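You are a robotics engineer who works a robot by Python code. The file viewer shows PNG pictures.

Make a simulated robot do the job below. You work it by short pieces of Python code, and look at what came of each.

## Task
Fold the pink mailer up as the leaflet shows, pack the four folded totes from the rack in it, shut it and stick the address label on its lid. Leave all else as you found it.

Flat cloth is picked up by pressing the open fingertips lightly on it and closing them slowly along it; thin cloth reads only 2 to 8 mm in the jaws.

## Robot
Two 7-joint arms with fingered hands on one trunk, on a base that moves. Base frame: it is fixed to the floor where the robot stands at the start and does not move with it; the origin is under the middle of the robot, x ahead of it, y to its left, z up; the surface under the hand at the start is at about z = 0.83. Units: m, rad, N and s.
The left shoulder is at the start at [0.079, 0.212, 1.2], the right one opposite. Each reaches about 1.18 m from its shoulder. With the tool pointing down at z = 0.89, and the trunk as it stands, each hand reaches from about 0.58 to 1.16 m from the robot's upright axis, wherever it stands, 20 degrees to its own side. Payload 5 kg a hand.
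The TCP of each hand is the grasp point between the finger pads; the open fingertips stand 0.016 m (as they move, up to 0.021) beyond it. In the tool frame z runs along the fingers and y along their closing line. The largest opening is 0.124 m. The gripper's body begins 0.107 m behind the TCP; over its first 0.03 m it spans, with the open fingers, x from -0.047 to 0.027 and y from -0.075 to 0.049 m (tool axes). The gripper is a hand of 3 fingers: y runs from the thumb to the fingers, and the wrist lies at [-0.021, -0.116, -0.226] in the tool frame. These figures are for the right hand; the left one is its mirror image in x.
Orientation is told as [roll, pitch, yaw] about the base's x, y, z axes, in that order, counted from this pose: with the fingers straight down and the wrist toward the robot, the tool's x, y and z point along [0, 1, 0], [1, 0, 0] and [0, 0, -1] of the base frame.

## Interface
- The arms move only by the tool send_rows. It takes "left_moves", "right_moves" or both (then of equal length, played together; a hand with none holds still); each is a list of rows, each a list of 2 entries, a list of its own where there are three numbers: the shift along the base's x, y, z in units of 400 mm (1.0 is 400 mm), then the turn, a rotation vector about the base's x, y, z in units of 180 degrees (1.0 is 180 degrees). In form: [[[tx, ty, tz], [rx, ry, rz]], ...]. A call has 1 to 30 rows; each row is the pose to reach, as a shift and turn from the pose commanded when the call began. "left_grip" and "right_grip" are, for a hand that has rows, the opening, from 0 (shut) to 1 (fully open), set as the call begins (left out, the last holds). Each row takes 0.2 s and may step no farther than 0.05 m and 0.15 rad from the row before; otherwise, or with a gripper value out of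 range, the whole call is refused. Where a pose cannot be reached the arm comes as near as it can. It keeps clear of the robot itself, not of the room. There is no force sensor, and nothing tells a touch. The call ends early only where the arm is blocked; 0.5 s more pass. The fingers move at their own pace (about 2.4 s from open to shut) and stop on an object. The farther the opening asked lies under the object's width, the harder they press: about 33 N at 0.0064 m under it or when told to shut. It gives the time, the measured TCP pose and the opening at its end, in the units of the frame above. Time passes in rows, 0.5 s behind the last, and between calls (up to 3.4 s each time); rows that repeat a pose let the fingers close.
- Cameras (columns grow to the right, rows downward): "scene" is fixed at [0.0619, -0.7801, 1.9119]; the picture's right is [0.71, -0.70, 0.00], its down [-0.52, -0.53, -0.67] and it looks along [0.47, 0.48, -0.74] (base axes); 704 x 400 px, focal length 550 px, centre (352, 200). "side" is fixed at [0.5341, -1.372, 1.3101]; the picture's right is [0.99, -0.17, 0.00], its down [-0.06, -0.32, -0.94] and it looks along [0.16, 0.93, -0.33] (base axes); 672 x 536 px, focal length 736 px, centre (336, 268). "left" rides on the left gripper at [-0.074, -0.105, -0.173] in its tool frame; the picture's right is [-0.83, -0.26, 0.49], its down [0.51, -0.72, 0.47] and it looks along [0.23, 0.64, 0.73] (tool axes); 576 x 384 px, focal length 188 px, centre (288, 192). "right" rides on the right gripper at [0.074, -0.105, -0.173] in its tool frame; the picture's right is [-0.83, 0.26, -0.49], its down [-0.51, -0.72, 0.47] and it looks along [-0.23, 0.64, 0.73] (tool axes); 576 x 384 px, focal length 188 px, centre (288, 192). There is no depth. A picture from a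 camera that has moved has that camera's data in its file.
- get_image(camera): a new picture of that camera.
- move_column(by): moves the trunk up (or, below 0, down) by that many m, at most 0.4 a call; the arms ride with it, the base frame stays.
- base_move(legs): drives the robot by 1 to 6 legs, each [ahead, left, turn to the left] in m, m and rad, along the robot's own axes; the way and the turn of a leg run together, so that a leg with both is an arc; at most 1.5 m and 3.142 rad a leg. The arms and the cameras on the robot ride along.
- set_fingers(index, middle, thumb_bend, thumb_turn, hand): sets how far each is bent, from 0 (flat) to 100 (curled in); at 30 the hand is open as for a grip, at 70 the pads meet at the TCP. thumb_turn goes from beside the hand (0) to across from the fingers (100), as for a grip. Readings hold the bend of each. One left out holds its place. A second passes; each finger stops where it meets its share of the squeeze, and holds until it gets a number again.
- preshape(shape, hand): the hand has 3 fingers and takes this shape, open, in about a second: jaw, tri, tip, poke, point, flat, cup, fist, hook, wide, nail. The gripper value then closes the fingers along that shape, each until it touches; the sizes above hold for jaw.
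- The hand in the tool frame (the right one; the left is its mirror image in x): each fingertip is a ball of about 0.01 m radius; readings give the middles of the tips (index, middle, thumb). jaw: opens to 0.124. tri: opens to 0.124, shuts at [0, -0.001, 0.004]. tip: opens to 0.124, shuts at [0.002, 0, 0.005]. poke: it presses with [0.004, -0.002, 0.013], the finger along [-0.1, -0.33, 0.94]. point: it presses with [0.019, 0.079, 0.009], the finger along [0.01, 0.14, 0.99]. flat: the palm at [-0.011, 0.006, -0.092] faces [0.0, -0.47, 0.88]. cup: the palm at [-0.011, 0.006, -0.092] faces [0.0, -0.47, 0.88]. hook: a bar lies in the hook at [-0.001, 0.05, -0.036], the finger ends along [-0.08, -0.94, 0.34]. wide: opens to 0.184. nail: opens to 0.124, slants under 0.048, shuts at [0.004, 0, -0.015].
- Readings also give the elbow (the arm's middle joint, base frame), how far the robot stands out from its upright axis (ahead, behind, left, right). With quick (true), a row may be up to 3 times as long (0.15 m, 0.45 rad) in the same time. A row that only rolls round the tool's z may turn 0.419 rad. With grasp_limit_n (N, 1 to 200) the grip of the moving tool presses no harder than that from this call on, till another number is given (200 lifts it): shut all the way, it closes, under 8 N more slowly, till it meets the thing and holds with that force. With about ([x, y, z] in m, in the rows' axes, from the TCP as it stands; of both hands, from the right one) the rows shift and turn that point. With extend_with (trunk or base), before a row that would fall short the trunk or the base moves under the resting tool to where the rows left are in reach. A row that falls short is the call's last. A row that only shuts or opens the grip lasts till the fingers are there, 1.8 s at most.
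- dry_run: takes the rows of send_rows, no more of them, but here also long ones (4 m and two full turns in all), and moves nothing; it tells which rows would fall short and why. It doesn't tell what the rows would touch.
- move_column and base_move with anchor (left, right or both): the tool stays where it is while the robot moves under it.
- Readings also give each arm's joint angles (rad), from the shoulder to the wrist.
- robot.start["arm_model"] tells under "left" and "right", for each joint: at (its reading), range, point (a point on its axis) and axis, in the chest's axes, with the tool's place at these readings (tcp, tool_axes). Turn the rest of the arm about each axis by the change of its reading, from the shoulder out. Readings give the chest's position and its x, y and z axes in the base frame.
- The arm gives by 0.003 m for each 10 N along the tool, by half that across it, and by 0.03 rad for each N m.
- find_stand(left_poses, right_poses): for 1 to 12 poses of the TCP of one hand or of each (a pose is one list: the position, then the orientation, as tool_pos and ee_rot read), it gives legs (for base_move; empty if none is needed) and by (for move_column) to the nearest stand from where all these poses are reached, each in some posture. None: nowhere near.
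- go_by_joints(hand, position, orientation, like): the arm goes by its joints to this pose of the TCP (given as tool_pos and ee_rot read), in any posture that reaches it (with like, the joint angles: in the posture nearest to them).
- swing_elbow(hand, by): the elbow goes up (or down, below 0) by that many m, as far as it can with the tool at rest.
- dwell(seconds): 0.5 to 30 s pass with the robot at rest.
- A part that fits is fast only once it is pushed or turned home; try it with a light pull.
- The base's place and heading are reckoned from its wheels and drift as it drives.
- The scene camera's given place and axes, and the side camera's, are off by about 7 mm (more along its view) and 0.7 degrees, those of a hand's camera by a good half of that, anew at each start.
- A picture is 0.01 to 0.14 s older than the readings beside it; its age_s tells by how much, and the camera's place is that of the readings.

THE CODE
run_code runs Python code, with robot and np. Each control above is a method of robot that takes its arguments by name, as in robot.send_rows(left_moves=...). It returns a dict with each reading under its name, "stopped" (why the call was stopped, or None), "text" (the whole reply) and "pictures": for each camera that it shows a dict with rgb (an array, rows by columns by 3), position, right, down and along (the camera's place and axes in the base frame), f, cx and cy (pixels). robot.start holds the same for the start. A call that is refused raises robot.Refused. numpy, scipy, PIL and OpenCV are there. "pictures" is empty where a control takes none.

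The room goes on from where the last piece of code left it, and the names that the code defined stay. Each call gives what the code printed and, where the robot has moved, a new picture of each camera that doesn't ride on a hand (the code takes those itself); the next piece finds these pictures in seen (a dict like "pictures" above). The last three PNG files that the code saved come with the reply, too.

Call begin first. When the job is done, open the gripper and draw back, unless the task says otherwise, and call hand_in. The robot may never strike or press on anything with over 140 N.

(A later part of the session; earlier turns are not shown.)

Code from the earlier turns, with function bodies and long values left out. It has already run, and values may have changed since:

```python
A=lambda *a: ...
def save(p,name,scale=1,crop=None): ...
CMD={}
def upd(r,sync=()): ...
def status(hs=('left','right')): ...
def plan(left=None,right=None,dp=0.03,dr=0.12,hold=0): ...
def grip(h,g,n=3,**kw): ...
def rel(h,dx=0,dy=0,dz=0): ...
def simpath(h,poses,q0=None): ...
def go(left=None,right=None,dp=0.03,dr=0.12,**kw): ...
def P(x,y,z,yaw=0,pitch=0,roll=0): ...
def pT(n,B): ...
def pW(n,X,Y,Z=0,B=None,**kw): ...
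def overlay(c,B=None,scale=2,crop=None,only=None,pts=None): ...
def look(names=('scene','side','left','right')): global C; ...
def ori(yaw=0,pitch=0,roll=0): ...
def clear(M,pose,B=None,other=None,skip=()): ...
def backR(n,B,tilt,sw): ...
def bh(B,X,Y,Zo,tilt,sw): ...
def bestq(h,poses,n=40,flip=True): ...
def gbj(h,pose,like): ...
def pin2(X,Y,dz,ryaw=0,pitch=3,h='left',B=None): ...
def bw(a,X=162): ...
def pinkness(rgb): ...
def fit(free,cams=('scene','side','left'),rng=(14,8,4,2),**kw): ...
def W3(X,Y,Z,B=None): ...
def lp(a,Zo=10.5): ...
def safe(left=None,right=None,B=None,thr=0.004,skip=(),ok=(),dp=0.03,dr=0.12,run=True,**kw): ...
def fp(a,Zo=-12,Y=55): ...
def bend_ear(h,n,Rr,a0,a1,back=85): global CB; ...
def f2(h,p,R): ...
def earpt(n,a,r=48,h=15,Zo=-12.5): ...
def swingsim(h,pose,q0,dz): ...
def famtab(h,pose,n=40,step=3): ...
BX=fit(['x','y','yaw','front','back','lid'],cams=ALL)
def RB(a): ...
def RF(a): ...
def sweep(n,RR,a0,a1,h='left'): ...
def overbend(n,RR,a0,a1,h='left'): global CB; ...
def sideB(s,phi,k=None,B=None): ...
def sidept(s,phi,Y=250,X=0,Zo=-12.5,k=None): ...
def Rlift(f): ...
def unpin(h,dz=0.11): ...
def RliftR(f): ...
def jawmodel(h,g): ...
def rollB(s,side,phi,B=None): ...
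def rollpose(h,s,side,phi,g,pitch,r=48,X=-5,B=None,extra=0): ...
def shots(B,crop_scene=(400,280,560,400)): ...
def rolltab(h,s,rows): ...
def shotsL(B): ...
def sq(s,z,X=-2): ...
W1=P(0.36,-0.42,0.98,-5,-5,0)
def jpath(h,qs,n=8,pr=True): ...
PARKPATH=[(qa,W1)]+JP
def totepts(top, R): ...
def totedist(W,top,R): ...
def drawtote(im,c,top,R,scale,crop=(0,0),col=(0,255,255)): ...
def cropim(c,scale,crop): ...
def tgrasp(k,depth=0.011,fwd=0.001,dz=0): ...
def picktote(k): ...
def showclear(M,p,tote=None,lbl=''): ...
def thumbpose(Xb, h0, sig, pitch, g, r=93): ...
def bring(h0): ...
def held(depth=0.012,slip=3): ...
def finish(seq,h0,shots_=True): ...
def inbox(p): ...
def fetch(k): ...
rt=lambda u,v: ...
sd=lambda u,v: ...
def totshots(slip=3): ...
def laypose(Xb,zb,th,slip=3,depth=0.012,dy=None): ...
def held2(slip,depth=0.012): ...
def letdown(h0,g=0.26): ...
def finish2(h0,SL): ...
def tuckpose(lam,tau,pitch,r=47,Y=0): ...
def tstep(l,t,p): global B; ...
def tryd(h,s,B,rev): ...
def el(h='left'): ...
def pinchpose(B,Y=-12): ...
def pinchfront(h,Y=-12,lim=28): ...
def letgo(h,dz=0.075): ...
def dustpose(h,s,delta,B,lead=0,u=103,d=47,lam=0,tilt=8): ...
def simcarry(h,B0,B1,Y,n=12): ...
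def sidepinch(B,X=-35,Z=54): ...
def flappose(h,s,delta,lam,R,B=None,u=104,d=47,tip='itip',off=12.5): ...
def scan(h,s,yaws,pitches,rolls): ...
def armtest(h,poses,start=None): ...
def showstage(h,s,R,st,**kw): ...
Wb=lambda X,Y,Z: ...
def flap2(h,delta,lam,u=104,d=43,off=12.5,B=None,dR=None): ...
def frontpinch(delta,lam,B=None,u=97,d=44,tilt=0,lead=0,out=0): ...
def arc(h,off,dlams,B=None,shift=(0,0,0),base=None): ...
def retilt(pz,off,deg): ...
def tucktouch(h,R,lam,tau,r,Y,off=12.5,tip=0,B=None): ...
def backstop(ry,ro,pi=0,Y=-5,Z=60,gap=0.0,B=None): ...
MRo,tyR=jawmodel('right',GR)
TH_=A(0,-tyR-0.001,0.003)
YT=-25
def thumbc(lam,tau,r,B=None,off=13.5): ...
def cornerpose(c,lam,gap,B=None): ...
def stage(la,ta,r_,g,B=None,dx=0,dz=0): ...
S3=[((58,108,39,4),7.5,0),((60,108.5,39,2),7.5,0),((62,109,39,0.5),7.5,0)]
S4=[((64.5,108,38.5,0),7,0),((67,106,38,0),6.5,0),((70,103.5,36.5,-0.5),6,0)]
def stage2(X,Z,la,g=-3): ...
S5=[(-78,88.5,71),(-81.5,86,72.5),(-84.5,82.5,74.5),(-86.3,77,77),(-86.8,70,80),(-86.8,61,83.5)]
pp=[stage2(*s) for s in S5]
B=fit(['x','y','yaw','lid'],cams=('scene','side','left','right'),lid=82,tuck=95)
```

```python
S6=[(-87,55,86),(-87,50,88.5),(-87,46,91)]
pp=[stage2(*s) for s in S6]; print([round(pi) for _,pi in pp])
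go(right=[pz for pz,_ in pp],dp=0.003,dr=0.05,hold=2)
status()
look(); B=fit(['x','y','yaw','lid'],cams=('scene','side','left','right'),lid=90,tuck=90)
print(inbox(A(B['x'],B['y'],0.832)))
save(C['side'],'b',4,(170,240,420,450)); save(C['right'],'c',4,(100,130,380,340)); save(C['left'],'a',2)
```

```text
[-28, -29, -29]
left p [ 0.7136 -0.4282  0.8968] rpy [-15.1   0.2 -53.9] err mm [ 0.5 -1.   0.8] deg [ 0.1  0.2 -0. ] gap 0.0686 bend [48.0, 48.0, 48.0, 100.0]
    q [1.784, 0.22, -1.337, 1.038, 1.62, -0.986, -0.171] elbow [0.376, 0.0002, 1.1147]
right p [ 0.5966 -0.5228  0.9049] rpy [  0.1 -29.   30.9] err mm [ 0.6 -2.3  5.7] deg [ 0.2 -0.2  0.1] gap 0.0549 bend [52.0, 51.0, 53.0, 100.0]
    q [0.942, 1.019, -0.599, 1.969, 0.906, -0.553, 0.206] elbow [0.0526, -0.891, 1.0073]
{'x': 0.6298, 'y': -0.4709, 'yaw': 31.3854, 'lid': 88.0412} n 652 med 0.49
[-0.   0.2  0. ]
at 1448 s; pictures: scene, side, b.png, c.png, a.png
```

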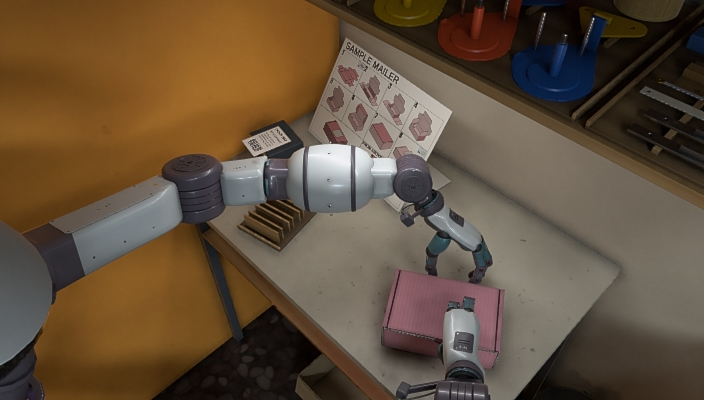

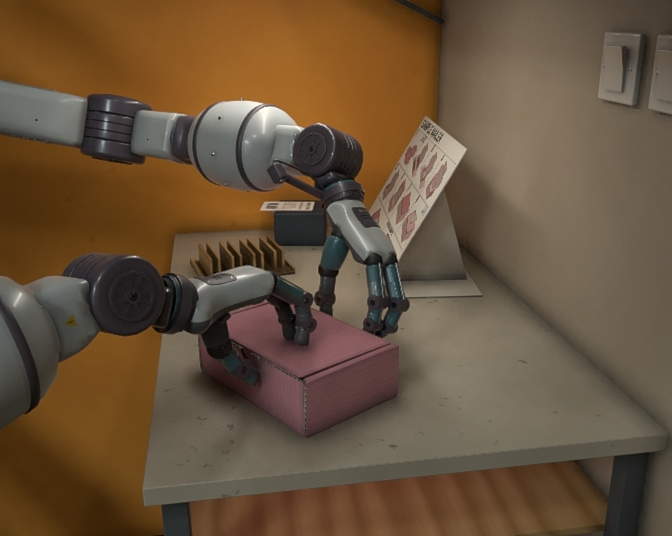

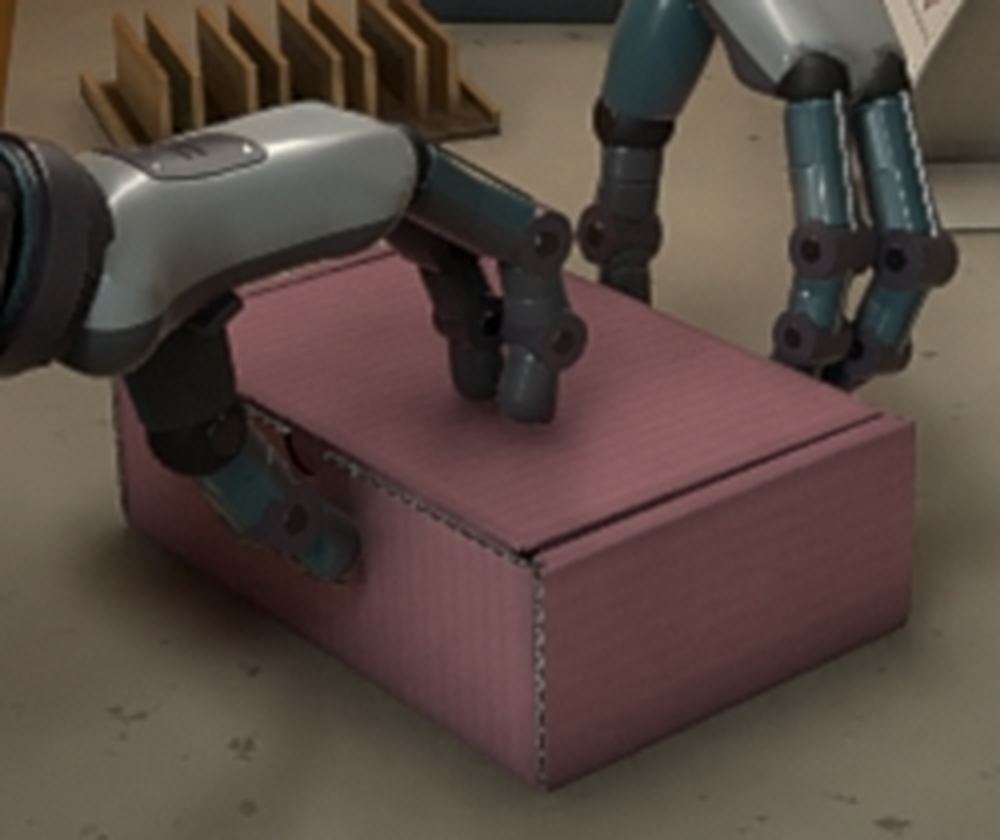

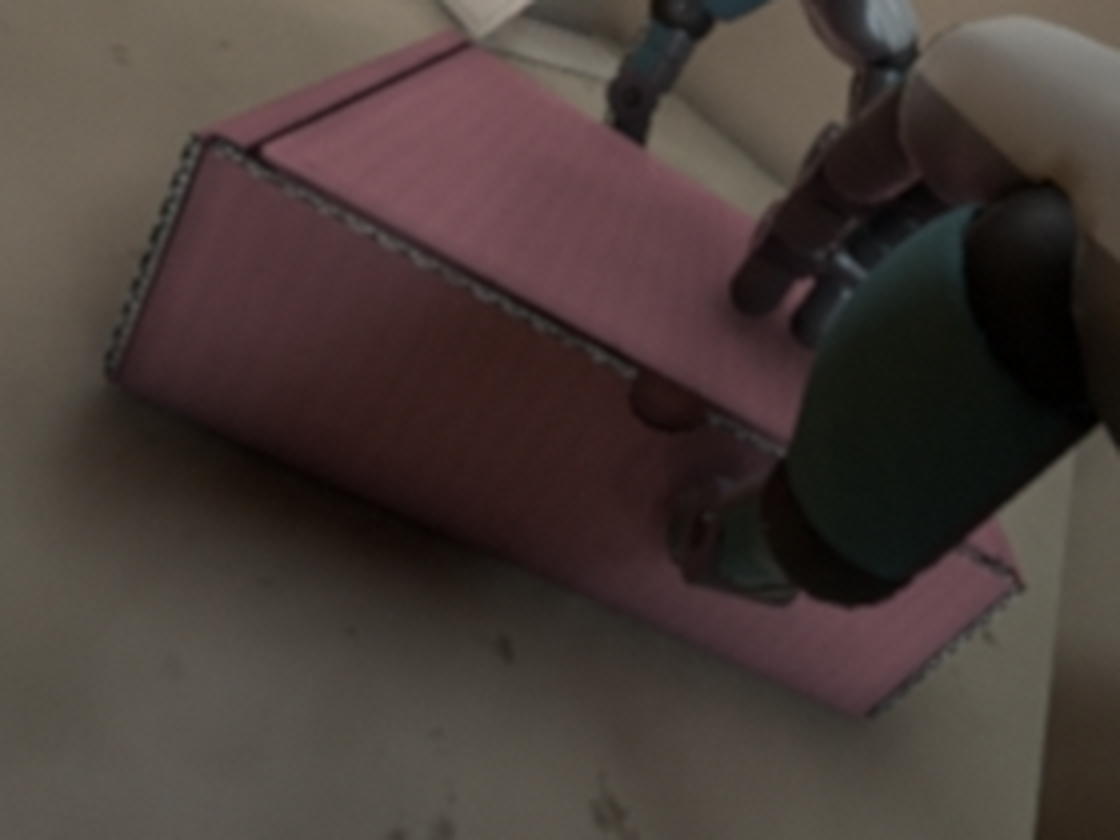

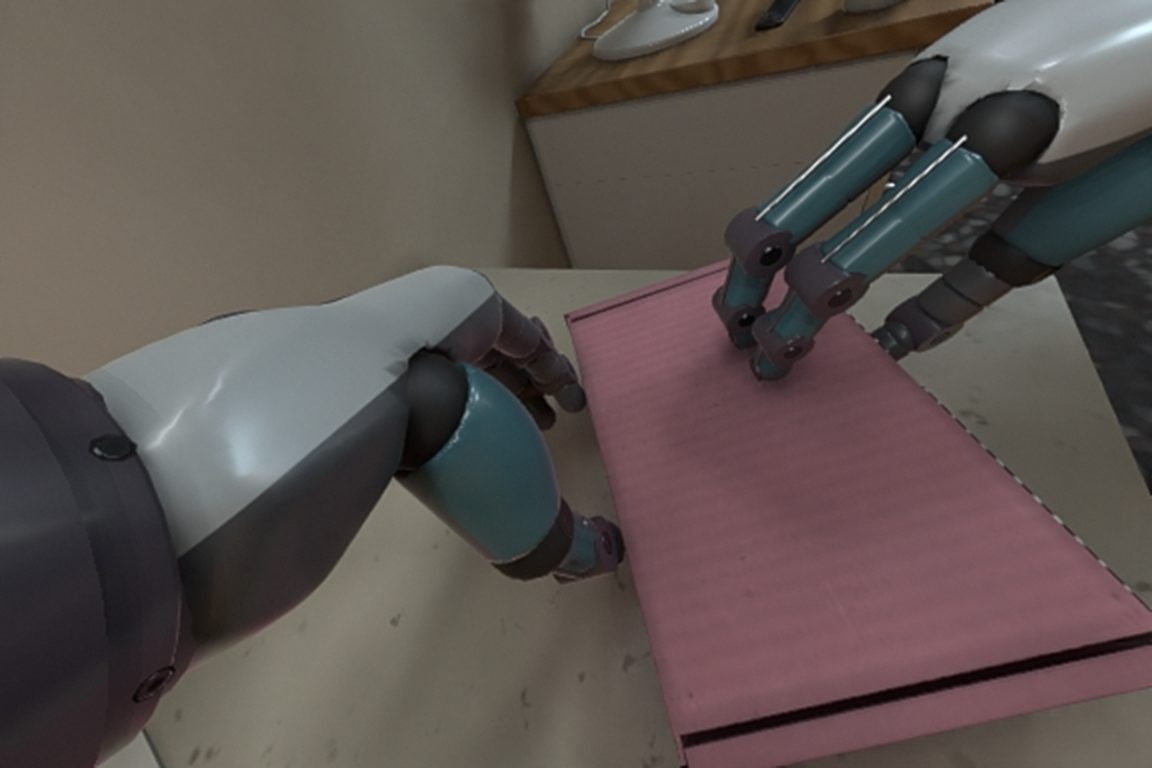

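```python
go(right=rel('right',0,0,0.0025),dp=0.003,hold=1)
r=robot.dwell(seconds=10); upd(r)
Rb,tb=pT('base',BX); p,R=CMD['right']; pl,Rl=CMD['left']
go(right=[(p+Rb@A(-0.003,0,0.004),R),(p+Rb@A(-0.010,0,0.015),R),(p+Rb@A(-0.03,0,0.08),R)],left=[(pl+Rb@A(0.003,0,0),Rl),(pl+Rb@A(0.012,0,0.003),Rl),(pl+Rb@A(0.02,0,0.07),Rl)],dp=0.008,hold=2)
status()
look(); B=fit(['x','y','yaw','lid'],cams=('scene','side','left','right'),lid=89,tuck=90)
save(C['side'],'b',4,(170,240,420,450)); save(C['right'],'c',4,(100,150,380,360)); save(C['left'],'a',2)
```

```text
left p [ 0.7298 -0.4172  0.9662] rpy [-15.2   0.2 -53.9] err mm [-0.5 -0.3  0.2] deg [-0.   0.3 -0. ] gap 0.0686 bend [48.0, 48.0, 47.0, 100.0]
    q [1.862, 0.218, -1.3, 1.009, 1.655, -1.068, -0.173] elbow [0.384, -0.0017, 1.1516]
right p [ 0.5707 -0.5363  0.9815] rpy [  0.5 -28.3  30.8] err mm [ 0.4 -0.4 -0.2] deg [0.1 0.6 0.1] gap 0.0553 bend [52.0, 52.0, 51.0, 100.0]
    q [1.004, 1.134, -0.559, 2.075, 1.0, -0.63, 0.265] elbow [0.0483, -0.9182, 1.0535]
{'x': 0.6298, 'y': -0.4701, 'yaw': 31.4938, 'lid': 88.2132} n 825 med 0.59
at 1462 s; pictures: scene, side, b.png, c.png, a.png
```

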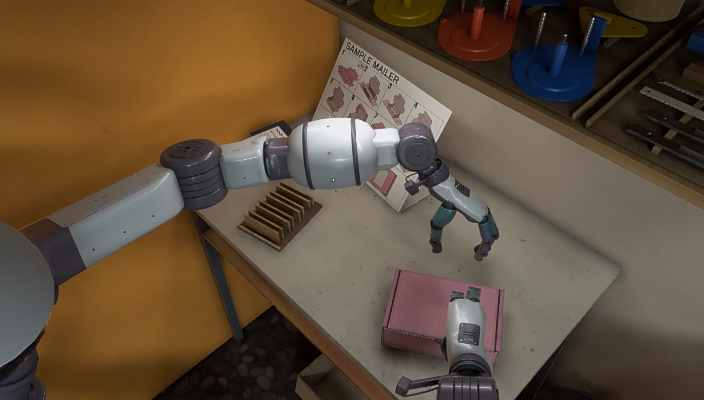

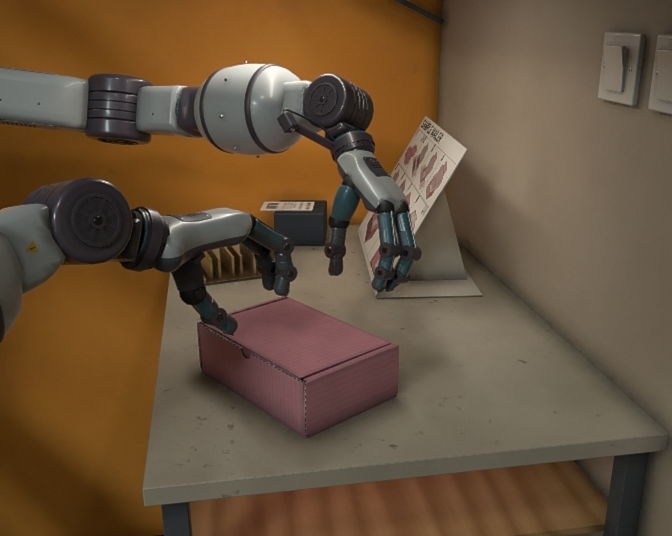

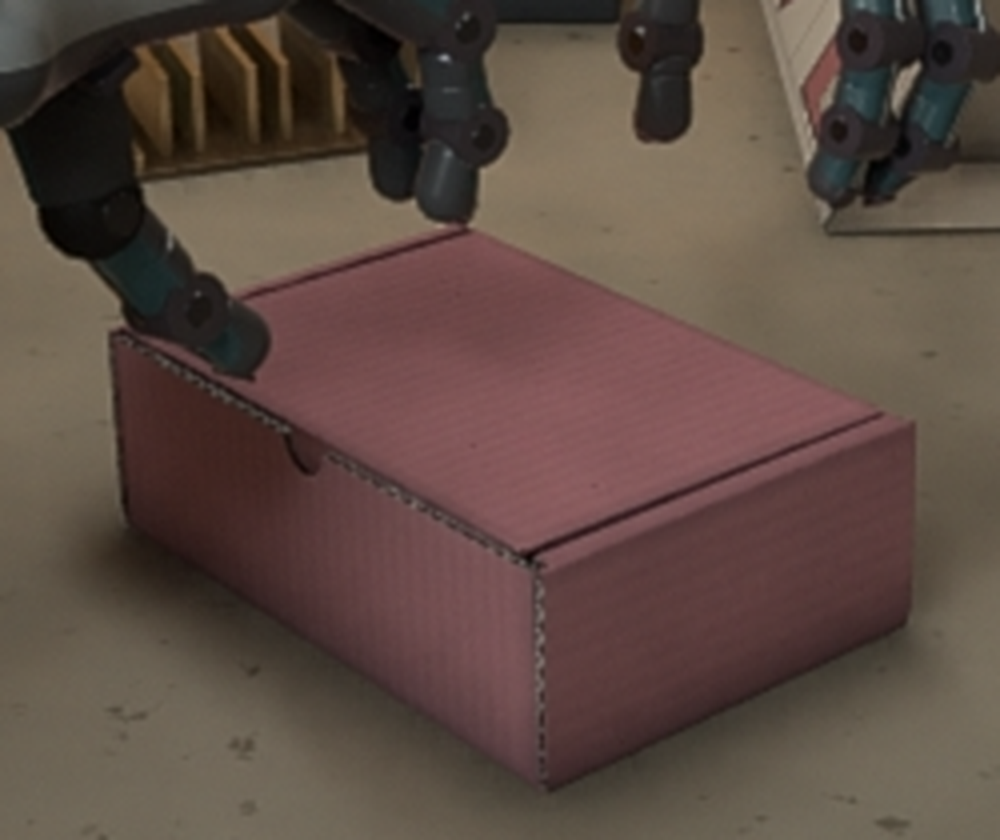

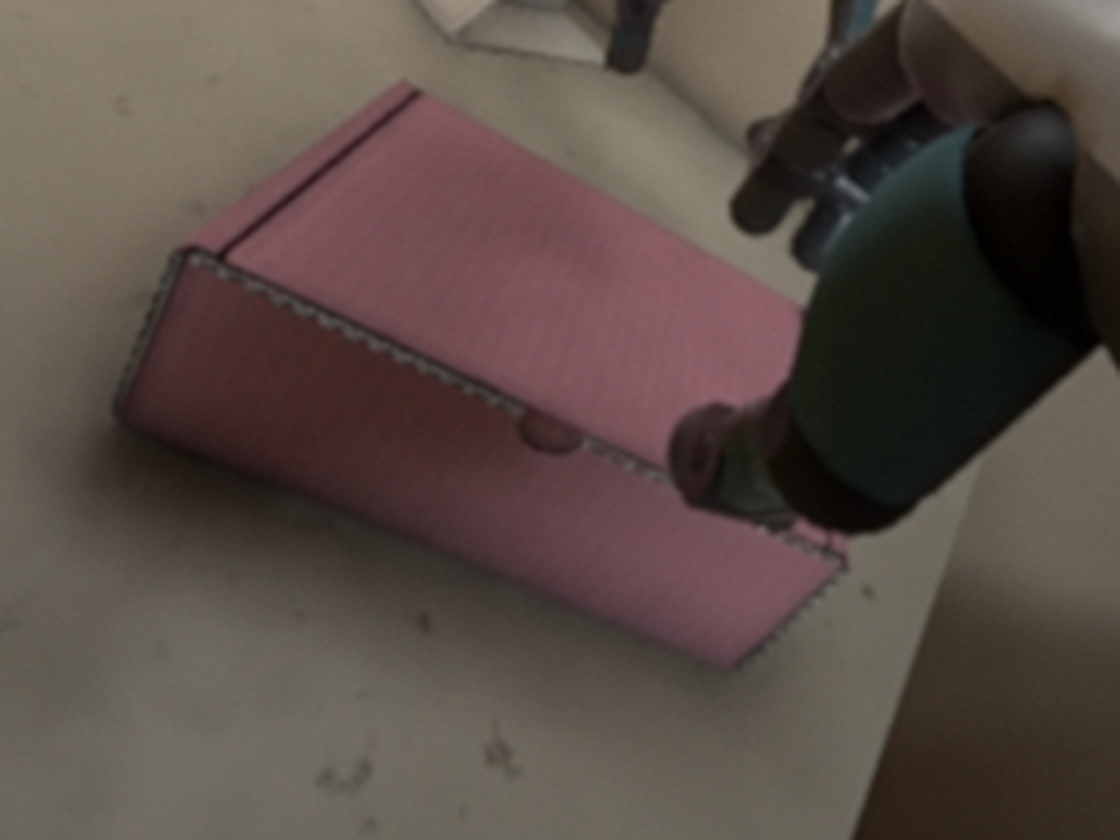

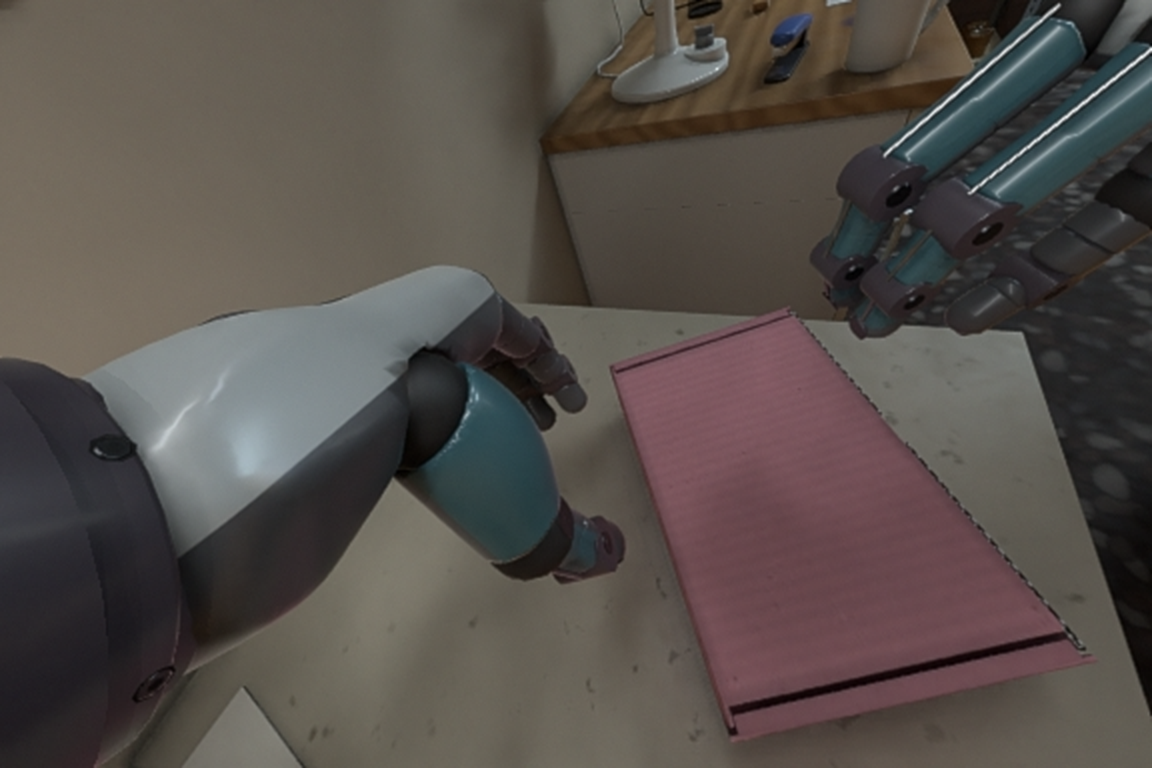

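```python
BX.update(B); BX.update(lid=90,tuck=90)
safe(right=[P(0.52,-0.62,1.03,31,-20,0)],dp=0.025)
safe(left=[(CMD['left'][0]+A(0,0,0.05),CMD['left'][1]),P(0.66,-0.36,1.06,-10,-10,0),P(0.64,-0.33,1.06,25,-25,0)],run=False)
```

```text
right all clear
left all clear
left maxerr 0.0001 qend [ 2.07  0.31 -1.63  1.81  0.54 -1.86  1.8 ] margin [0.89 0.63 0.94 0.69 1.19 0.14 1.21] 
   elbow min [0.36 0.   1.16] max [0.39 0.11 1.24] wrist end [ 0.45 -0.4   1.22] rack 0.145 table 0.252 shelf 0.073
at 1463 s; pictures: scene, side
```

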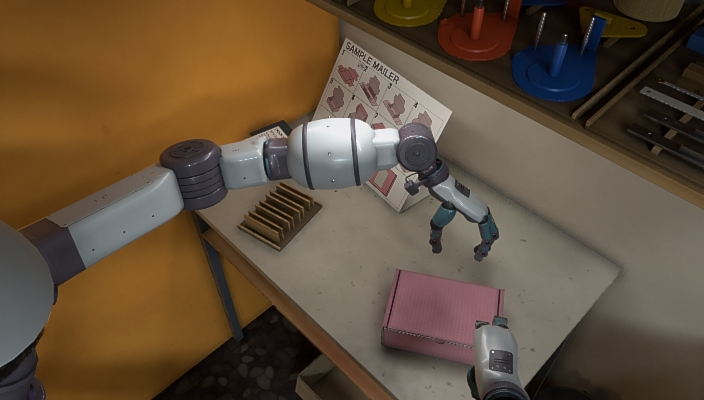

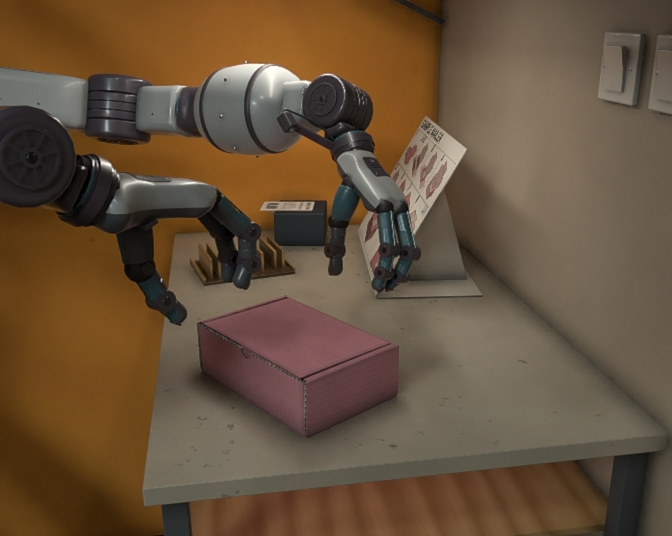

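```python
safe(left=[(CMD['left'][0]+A(0,0,0.04),CMD['left'][1]),P(0.64,-0.38,1.02,-20,-5,0),P(0.55,-0.34,1.00,15,-5,0)],dp=0.025)
status(); look(); CL3=dict(C)
save(C['scene'],'a',8,(230,105,320,185)); save(C['side'],'b',10,(250,185,340,255)); save(C['left'],'c',2)
```

```text
left all clear
left p [ 0.5498 -0.3393  1.0012] rpy [-0.4 -5.  15.1] err mm [-0.2  0.7  1.2] deg [-0.4 -0.1  0.1] gap 0.0686 bend [48.0, 48.0, 47.0, 100.0]
    q [2.005, 0.412, -1.553, 1.955, 0.806, -1.737, 1.744] elbow [0.3686, 0.0882, 1.2092]
right p [ 0.5199 -0.6207  1.0311] rpy [  0.2 -19.9  31.1] err mm [-0.1 -0.7  1.1] deg [0.2 0.2 0.2] gap 0.0549 bend [52.0, 52.0, 51.0, 100.0]
    q [1.026, 1.384, -0.511, 2.101, 1.363, -0.696, 0.11] elbow [-0.0075, -0.9564, 1.1583]
at 1467 s; pictures: scene, side, a.png, b.png, c.png
```

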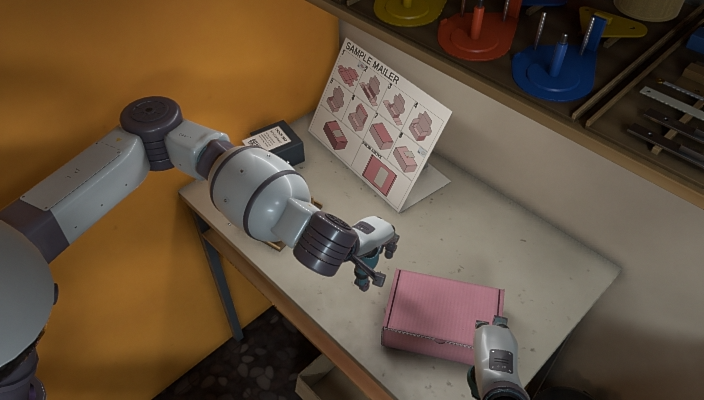

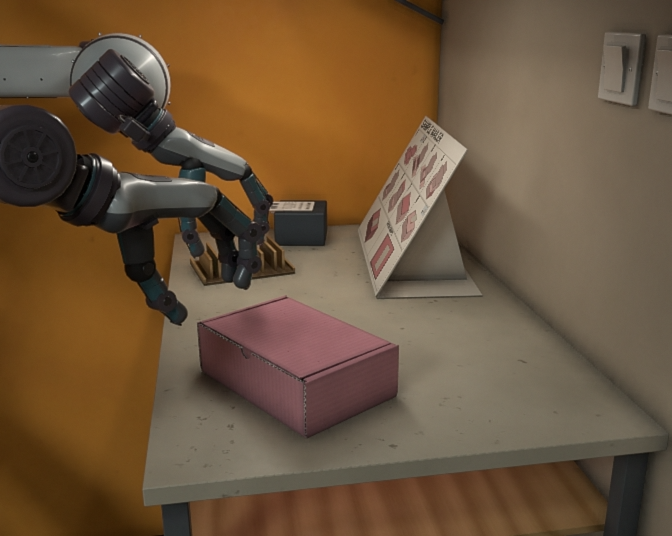

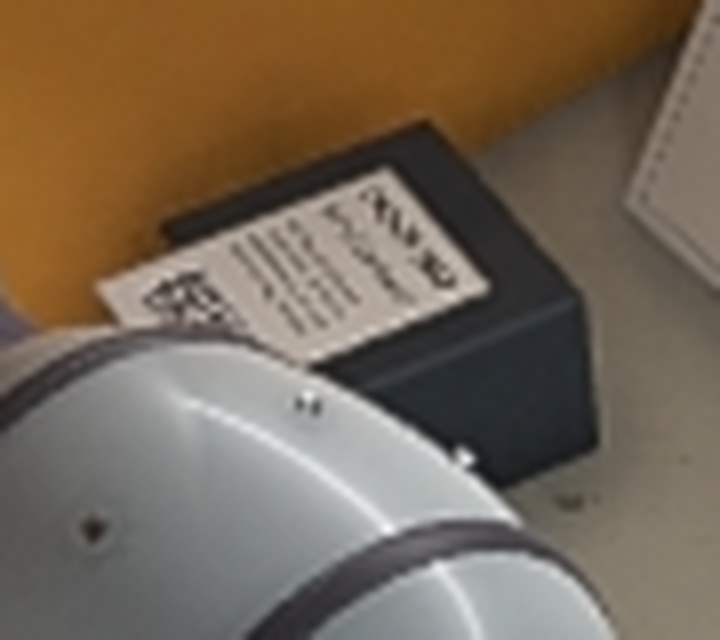

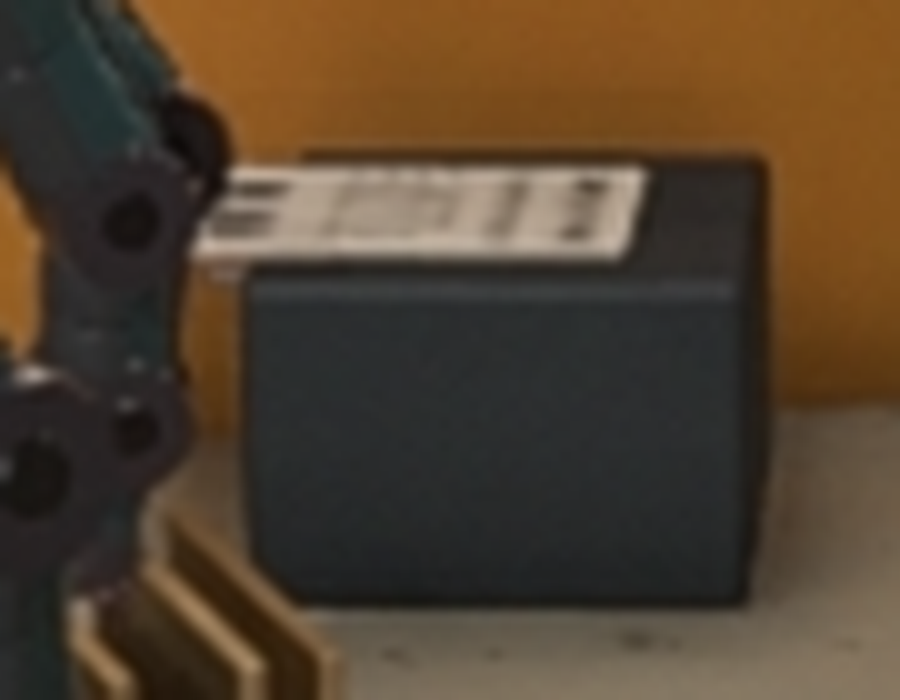

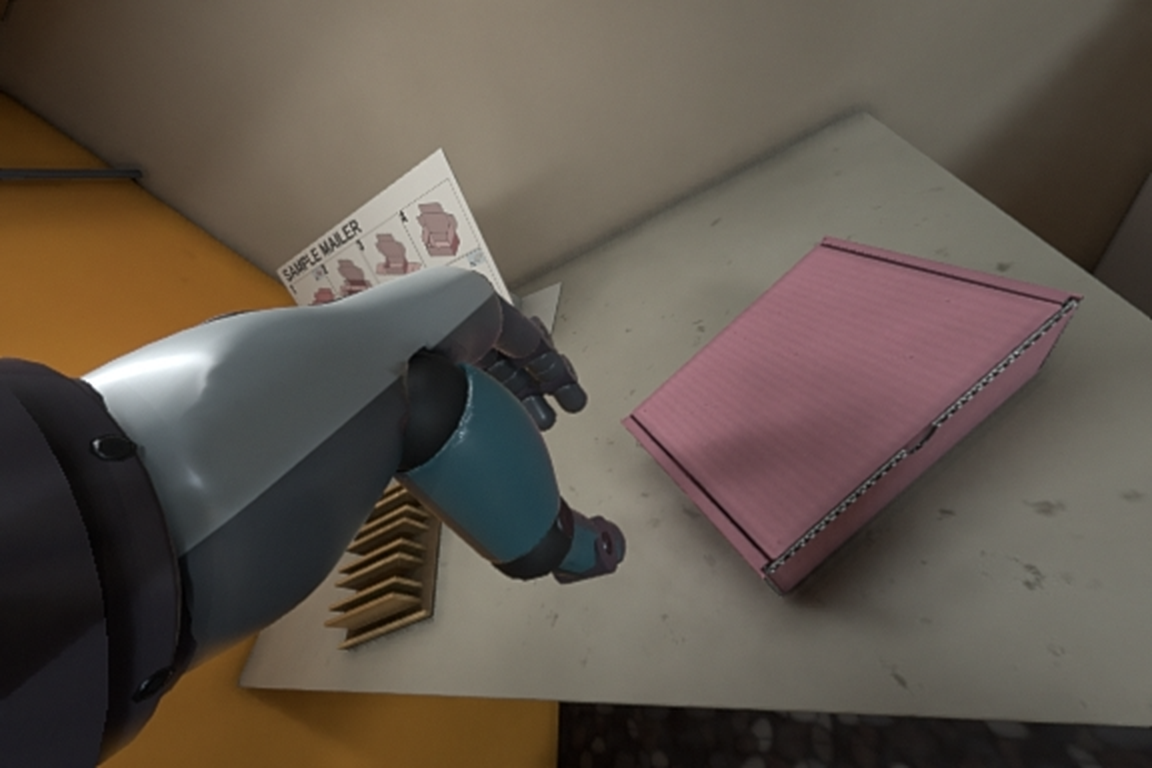

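```python
safe(right=[P(0.52,-0.73,1.08,30,-10,0)],dp=0.03)
grip('left',0.15)
print([ (p.round(3)) for p,R in PARKPATH] if isinstance(PARKPATH[0],tuple) else PARKPATH)
dn=[P(0.42,-0.40,1.00,-5,-5,0),W1,P(0.32,-0.46,0.92,-10,-3,-6),P(0.29,-0.48,0.80,-15,5,-15),P(0.26,-0.46,0.66,-20,12,-20)]
for k in range(2,6): print(k,armtest('left',dn[:k]))
safe(left=dn,run=False)
for pz in dn[1:]: print(famtab('left',pz))
```

```text
right all clear
[array([ 2.312,  0.25 , -1.757,  2.301,  0.967, -1.63 ,  2.002]), array([ 1.881,  0.25 , -1.379,  2.301,  0.808, -1.69 ,  1.626]), array([ 1.45,  0.25, -1.  ,  2.3 ,  0.65, -1.75,  1.25]), array([ 1.   ,  0.225, -0.75 ,  2.35 ,  0.575, -1.8  ,  0.925]), array([ 0.55,  0.2 , -0.5 ,  2.4 ,  0.5 , -1.85,  0.6 ]), array([ 0.4  ,  0.18 , -0.29 ,  2.375,  0.465, -1.765,  0.36 ]), array([ 0.25,  0.16, -0.08,  2.35,  0.43, -1.68,  0.12]), array([ 0.197,  0.147,  0.088,  2.32 ,  0.405, -1.54 , -0.072]), array([ 0.143,  0.134,  0.255,  2.29 ,  0.38 , -1.4  , -0.265])]
2 err 0.000 margin 0.19 elbow ymax 0.086 ymin 0.03 z 1.19..1.21 wrist [ 0.23 -0.39  1.19]
3 err 0.000 margin 0.19 elbow ymax 0.086 ymin 0.01 z 1.14..1.21 wrist [ 0.2  -0.39  1.14]
4 err 0.000 margin 0.19 elbow ymax 0.086 ymin 0.01 z 1.06..1.21 wrist [ 0.22 -0.38  1.02]
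5 err 0.000 margin 0.19 elbow ymax 0.086 ymin 0.01 z 0.99..1.21 wrist [ 0.23 -0.34  0.88]
left all clear
left maxerr 0.0000 qend [ 1.53  0.38 -1.9   2.04  0.41 -1.07  1.79] margin [0.96 0.65 0.66 0.22 2.06 0.19 1.13] 
   elbow min [0.31 0.01 0.99] max [0.38 0.09 1.21] wrist end [ 0.23 -0.34  0.88] rack 0.103 table 0.120 shelf 0.219
z1.09 y0.02 r0.16 m0.0 | z1.09 y0.02 r0.16 m0.0 | z1.09 y0.02 r0.16 m0.0 | z1.09 y0.02 r0.16 m0.0 | z1.10 y0.02 r0.17 m0.0 | z1.11 y0.02 r0.18 m0.1 | z1.12 y0.02 r0.18 m0.1 | z1.16 y0.03 r0.22 m0.1 | z1.35 y0.00 r0.35 m0.2
z0.78 y-0.18 r0.26 m0.1 | z0.79 y-0.16 r0.25 m0.0 | z0.79 y-0.26 r0.30 m0.0 | z0.80 y-0.26 r0.30 m0.0 | z0.80 y-0.27 r0.30 m0.0 | z0.90 y-0.02 r0.12 m0.0 | z0.90 y-0.02 r0.12 m0.0 | z0.93 y-0.01 r0.11 m0.1 | z0.96 y-0.00 r0.12 m0.1 | z0.98 y0.00 r0.12 m0.1 | z1.02 y0.01 r0.13 m0.2 | z1.08 y0.02 r0.16 m0.2 | z1.09 y0.02 r0.16 m0.2
z0.76 y-0.11 r0.23 m0.3 | z0.76 y-0.15 r0.24 m0.3 | z0.77 y-0.19 r0.24 m0.2 | z0.77 y-0.21 r0.24 m0.1 | z0.80 y-0.26 r0.24 m0.0 | z0.80 y-0.26 r0.24 m0.0 | z0.81 y0.00 r0.20 m0.3 | z0.85 y0.03 r0.18 m0.3 | z0.86 y0.03 r0.17 m0.3 | z0.89 y0.04 r0.15 m0.3 | z0.91 y0.05 r0.13 m0.3 | z0.94 y0.05 r0.13 m0.3 | z1.12 y0.03 r0.18 m0.3
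z0.75 y-0.07 r0.16 m0.5 | z0.75 y-0.08 r0.16 m0.4 | z0.76 y-0.00 r0.16 m0.5 | z0.77 y0.02 r0.16 m0.5 | z0.78 y-0.19 r0.16 m0.2 | z0.79 y0.05 r0.16 m0.5 | z0.80 y-0.25 r0.16 m0.0 | z0.81 y-0.25 r0.16 m0.0 | z0.81 y0.07 r0.16 m0.5 | z0.82 y0.08 r0.16 m0.5 | z0.84 y0.09 r0.16 m0.5 | z0.87 y0.10 r0.16 m0.5 | z0.91 y0.10 r0.14 m0.5
at 1470 s; pictures: scene, side
```

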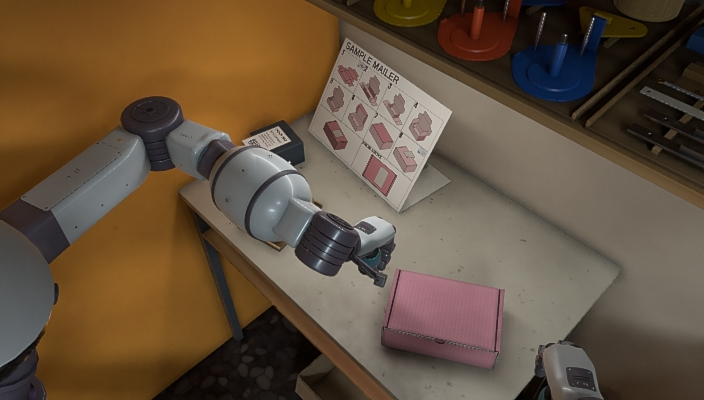

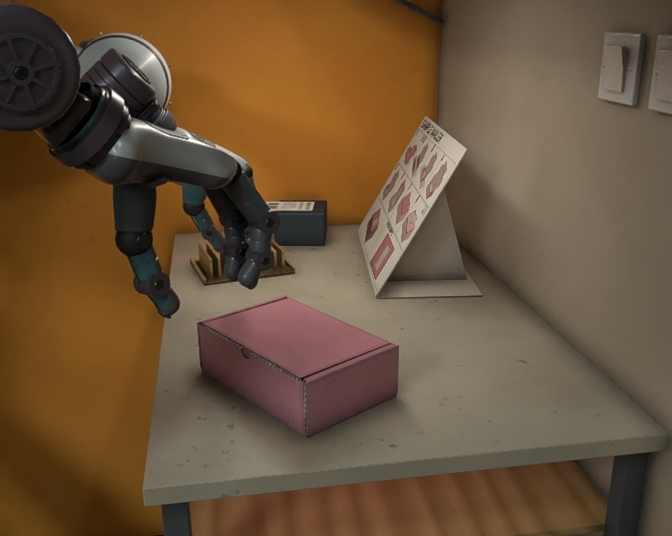

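```python
safe(left=dn,dp=0.03,dr=0.1)
status()
r=robot.swing_elbow(hand='left',by=-0.22); upd(r); print(r['stopped'])
status()
look(); CL4=dict(C)
save(C['scene'],'a',8,(230,105,320,185)); save(C['side'],'b',10,(250,185,340,255)); save(C['scene'],'c',6,(300,30,460,220))
```

```text
left all clear
left p [ 0.2592 -0.4613  0.6578] rpy [-20.1  12.1 -20. ] err mm [-0.8 -1.3 -2.2] deg [-0.1  0.1  0. ] gap 0.0168 bend [64.0, 64.0, 65.0, 100.0]
    q [1.536, 0.38, -1.908, 2.039, 0.41, -1.065, 1.792] elbow [0.3059, 0.0784, 0.9927]
right p [ 0.5208 -0.7287  1.0803] rpy [ 0.3 -9.7 30.3] err mm [0.8 1.3 0.3] deg [0.1 0.4 0.3] gap 0.0549 bend [52.0, 52.0, 51.0, 100.0]
    q [1.14, 1.417, -0.454, 1.902, 1.634, -0.997, -0.143] elbow [-0.0079, -0.962, 1.1781]
None
left p [ 0.261  -0.4608  0.6597] rpy [-20.2  12.2 -19.9] err mm [ 1.  -0.8 -0.3] deg [-0.1  0.3  0.1] gap 0.0168 bend [64.0, 64.0, 65.0, 100.0]
    q [0.668, 0.272, -0.988, 2.039, 0.229, -1.367, 0.888] elbow [0.018, 0.0302, 0.7768]
right p [ 0.5212 -0.7288  1.0799] rpy [ 0.3 -9.7 30.3] err mm [ 1.2  1.2 -0.1] deg [0.1 0.4 0.3] gap 0.0549 bend [52.0, 52.0, 51.0, 100.0]
    q [1.138, 1.417, -0.454, 1.902, 1.634, -0.997, -0.145] elbow [-0.0079, -0.962, 1.1781]
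at 1477 s; pictures: scene, side, a.png, b.png, c.png
```

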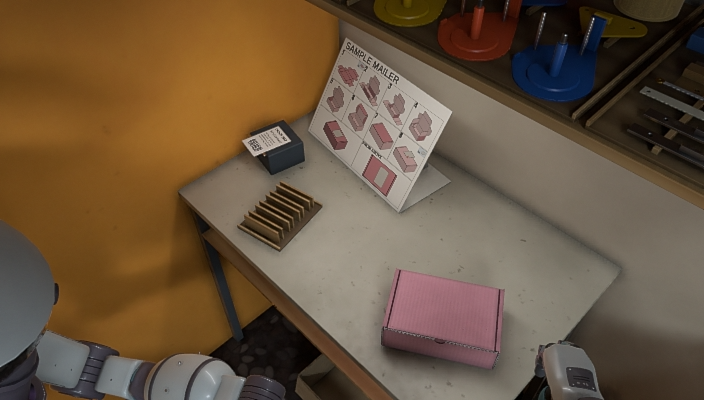

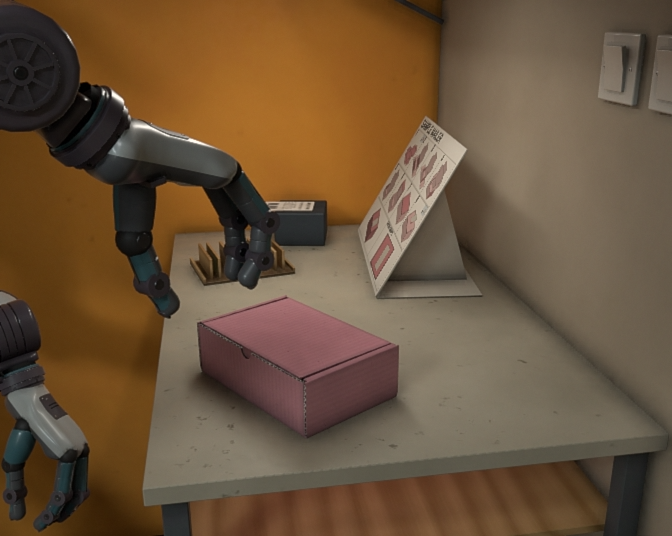

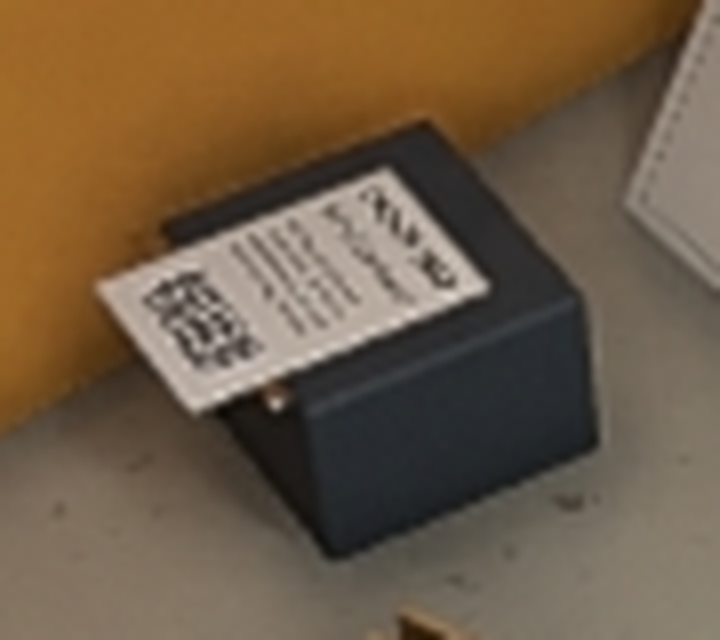

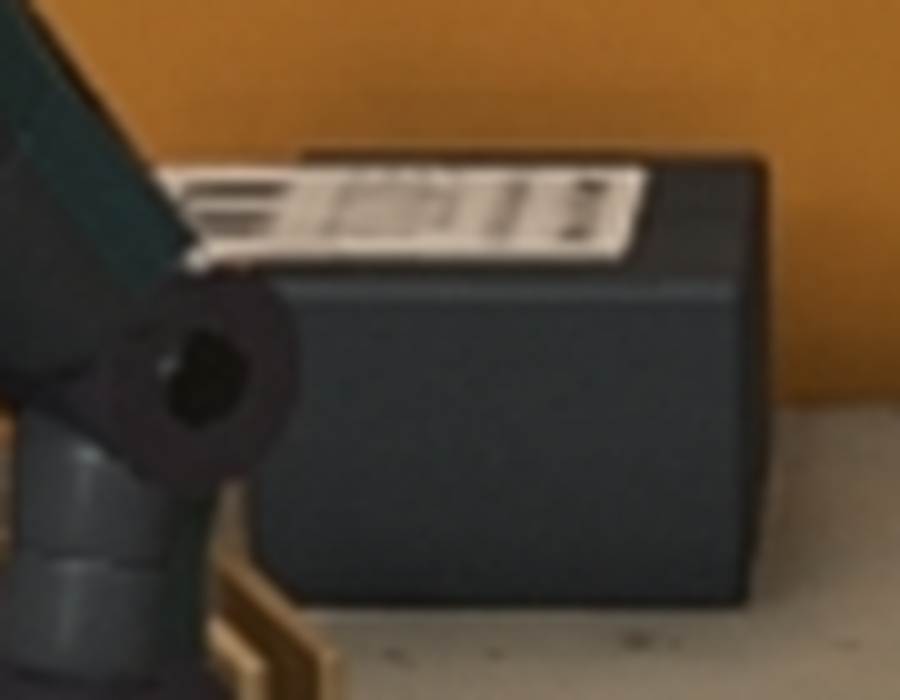

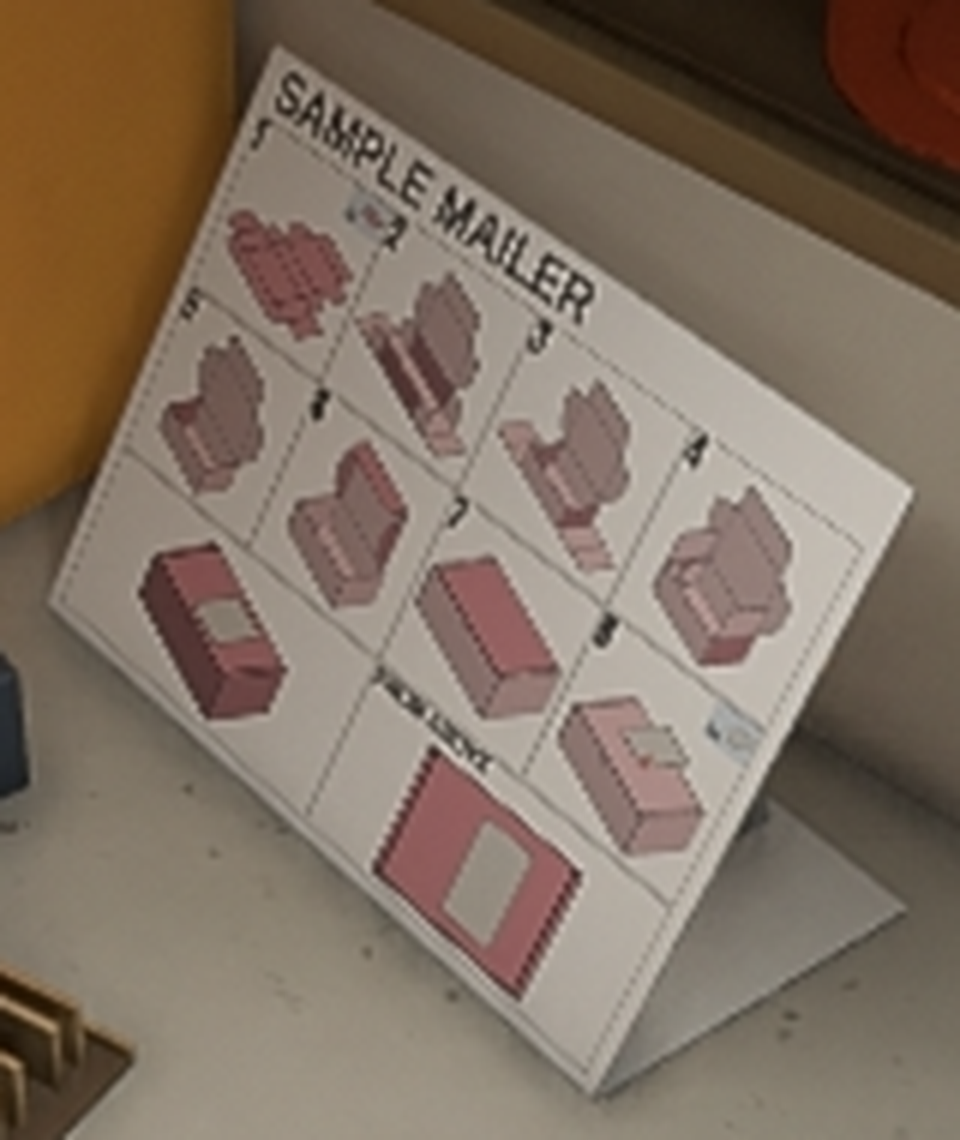

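```python
LOWL=P(0.23,-0.43,0.55,-20,12,-20)
safe(left=[LOWL],dp=0.03)
status()
def campose(c,yaw,pitch,roll=0):
    R=ori(yaw,pitch,roll); return (A(*c)-R@A(0.074,-0.105,-0.173),R)
v1=campose((0.60,-0.13,1.10),-20,-25); print(v1[0])
wr=[P(0.58,-0.55,1.08,15,-15,0),P(0.66,-0.36,1.05,-5,-22,0),v1]
safe(right=wr,run=False)
Q,E,W,err=simpath('right',plan(None,wr)['right']); print(E[-1],W[-1])
```

```text
left all clear
left p [ 0.2297 -0.4303  0.5532] rpy [-20.3  12.1 -20. ] err mm [-0.3 -0.3  3.2] deg [-0.2  0.2  0.1] gap 0.0168 bend [64.0, 64.0, 65.0, 100.0]
    q [0.565, 0.349, -1.012, 1.908, 0.176, -1.117, 0.871] elbow [-0.0276, 0.0652, 0.7761]
right p [ 0.521  -0.7286  1.0802] rpy [ 0.3 -9.7 30.3] err mm [1.  1.4 0.2] deg [0.1 0.4 0.3] gap 0.0549 bend [52.0, 52.0, 51.0, 100.0]
    q [1.138, 1.417, -0.454, 1.902, 1.634, -0.995, -0.145] elbow [-0.0063, -0.9636, 1.1841]
[ 0.7328 -0.2571  0.9876]
right all clear
right maxerr 0.0000 qend [ 1.51  0.23 -1.03  1.61 -0.06 -1.65  1.2 ] margin [1.46 0.63 1.54 0.41 1.34 0.35 1.8 ] 
   elbow min [ 0.   -0.96  1.  ] max [ 0.33 -0.57  1.17] wrist end [ 0.54 -0.21  1.14] rack 0.157 table 0.121 shelf 0.159
   counter 0.178
[ 0.3272 -0.5725  1.0027] [ 0.5373 -0.2086  1.143 ]
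at 1479 s; pictures: scene, side
```

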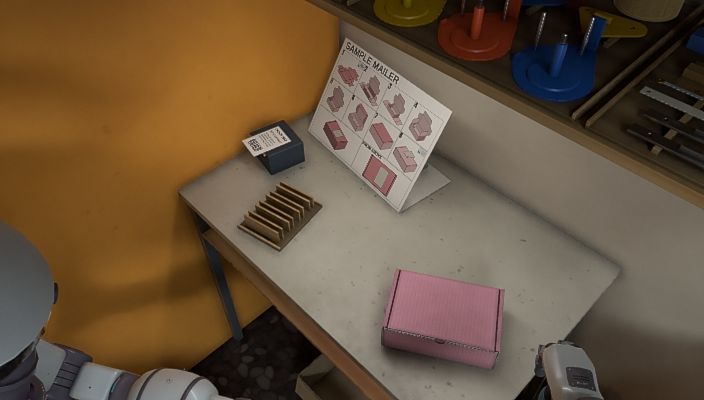

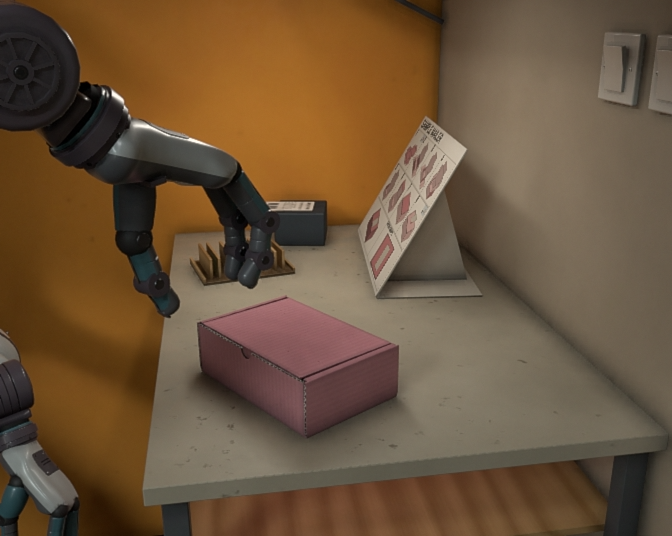

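```python
grip('right',0.25)
safe(right=wr,dp=0.03,dr=0.1,hold=2)
status(); look(); CL5=dict(C)
save(C['right'],'a',2); save(C['side'],'b',10,(250,185,340,255))
```

```text
right all clear
left p [ 0.23   -0.4304  0.5537] rpy [-20.1  12.  -19.9] err mm [ 0.  -0.4  3.7] deg [-0.   0.   0.1] gap 0.0168 bend [64.0, 64.0, 65.0, 100.0]
    q [0.567, 0.349, -1.012, 1.911, 0.175, -1.122, 0.873] elbow [-0.029, 0.0663, 0.7739]
right p [ 0.7347 -0.2575  0.9863] rpy [  0.  -24.6 -19.5] err mm [ 1.9 -0.4 -1.3] deg [0.1 0.3 0.5] gap 0.0289 bend [60.0, 60.0, 61.0, 100.0]
    q [1.51, 0.234, -1.021, 1.604, -0.056, -1.644, 1.192] elbow [0.3249, -0.5731, 1.0033]
at 1485 s; pictures: scene, side, a.png, b.png
```

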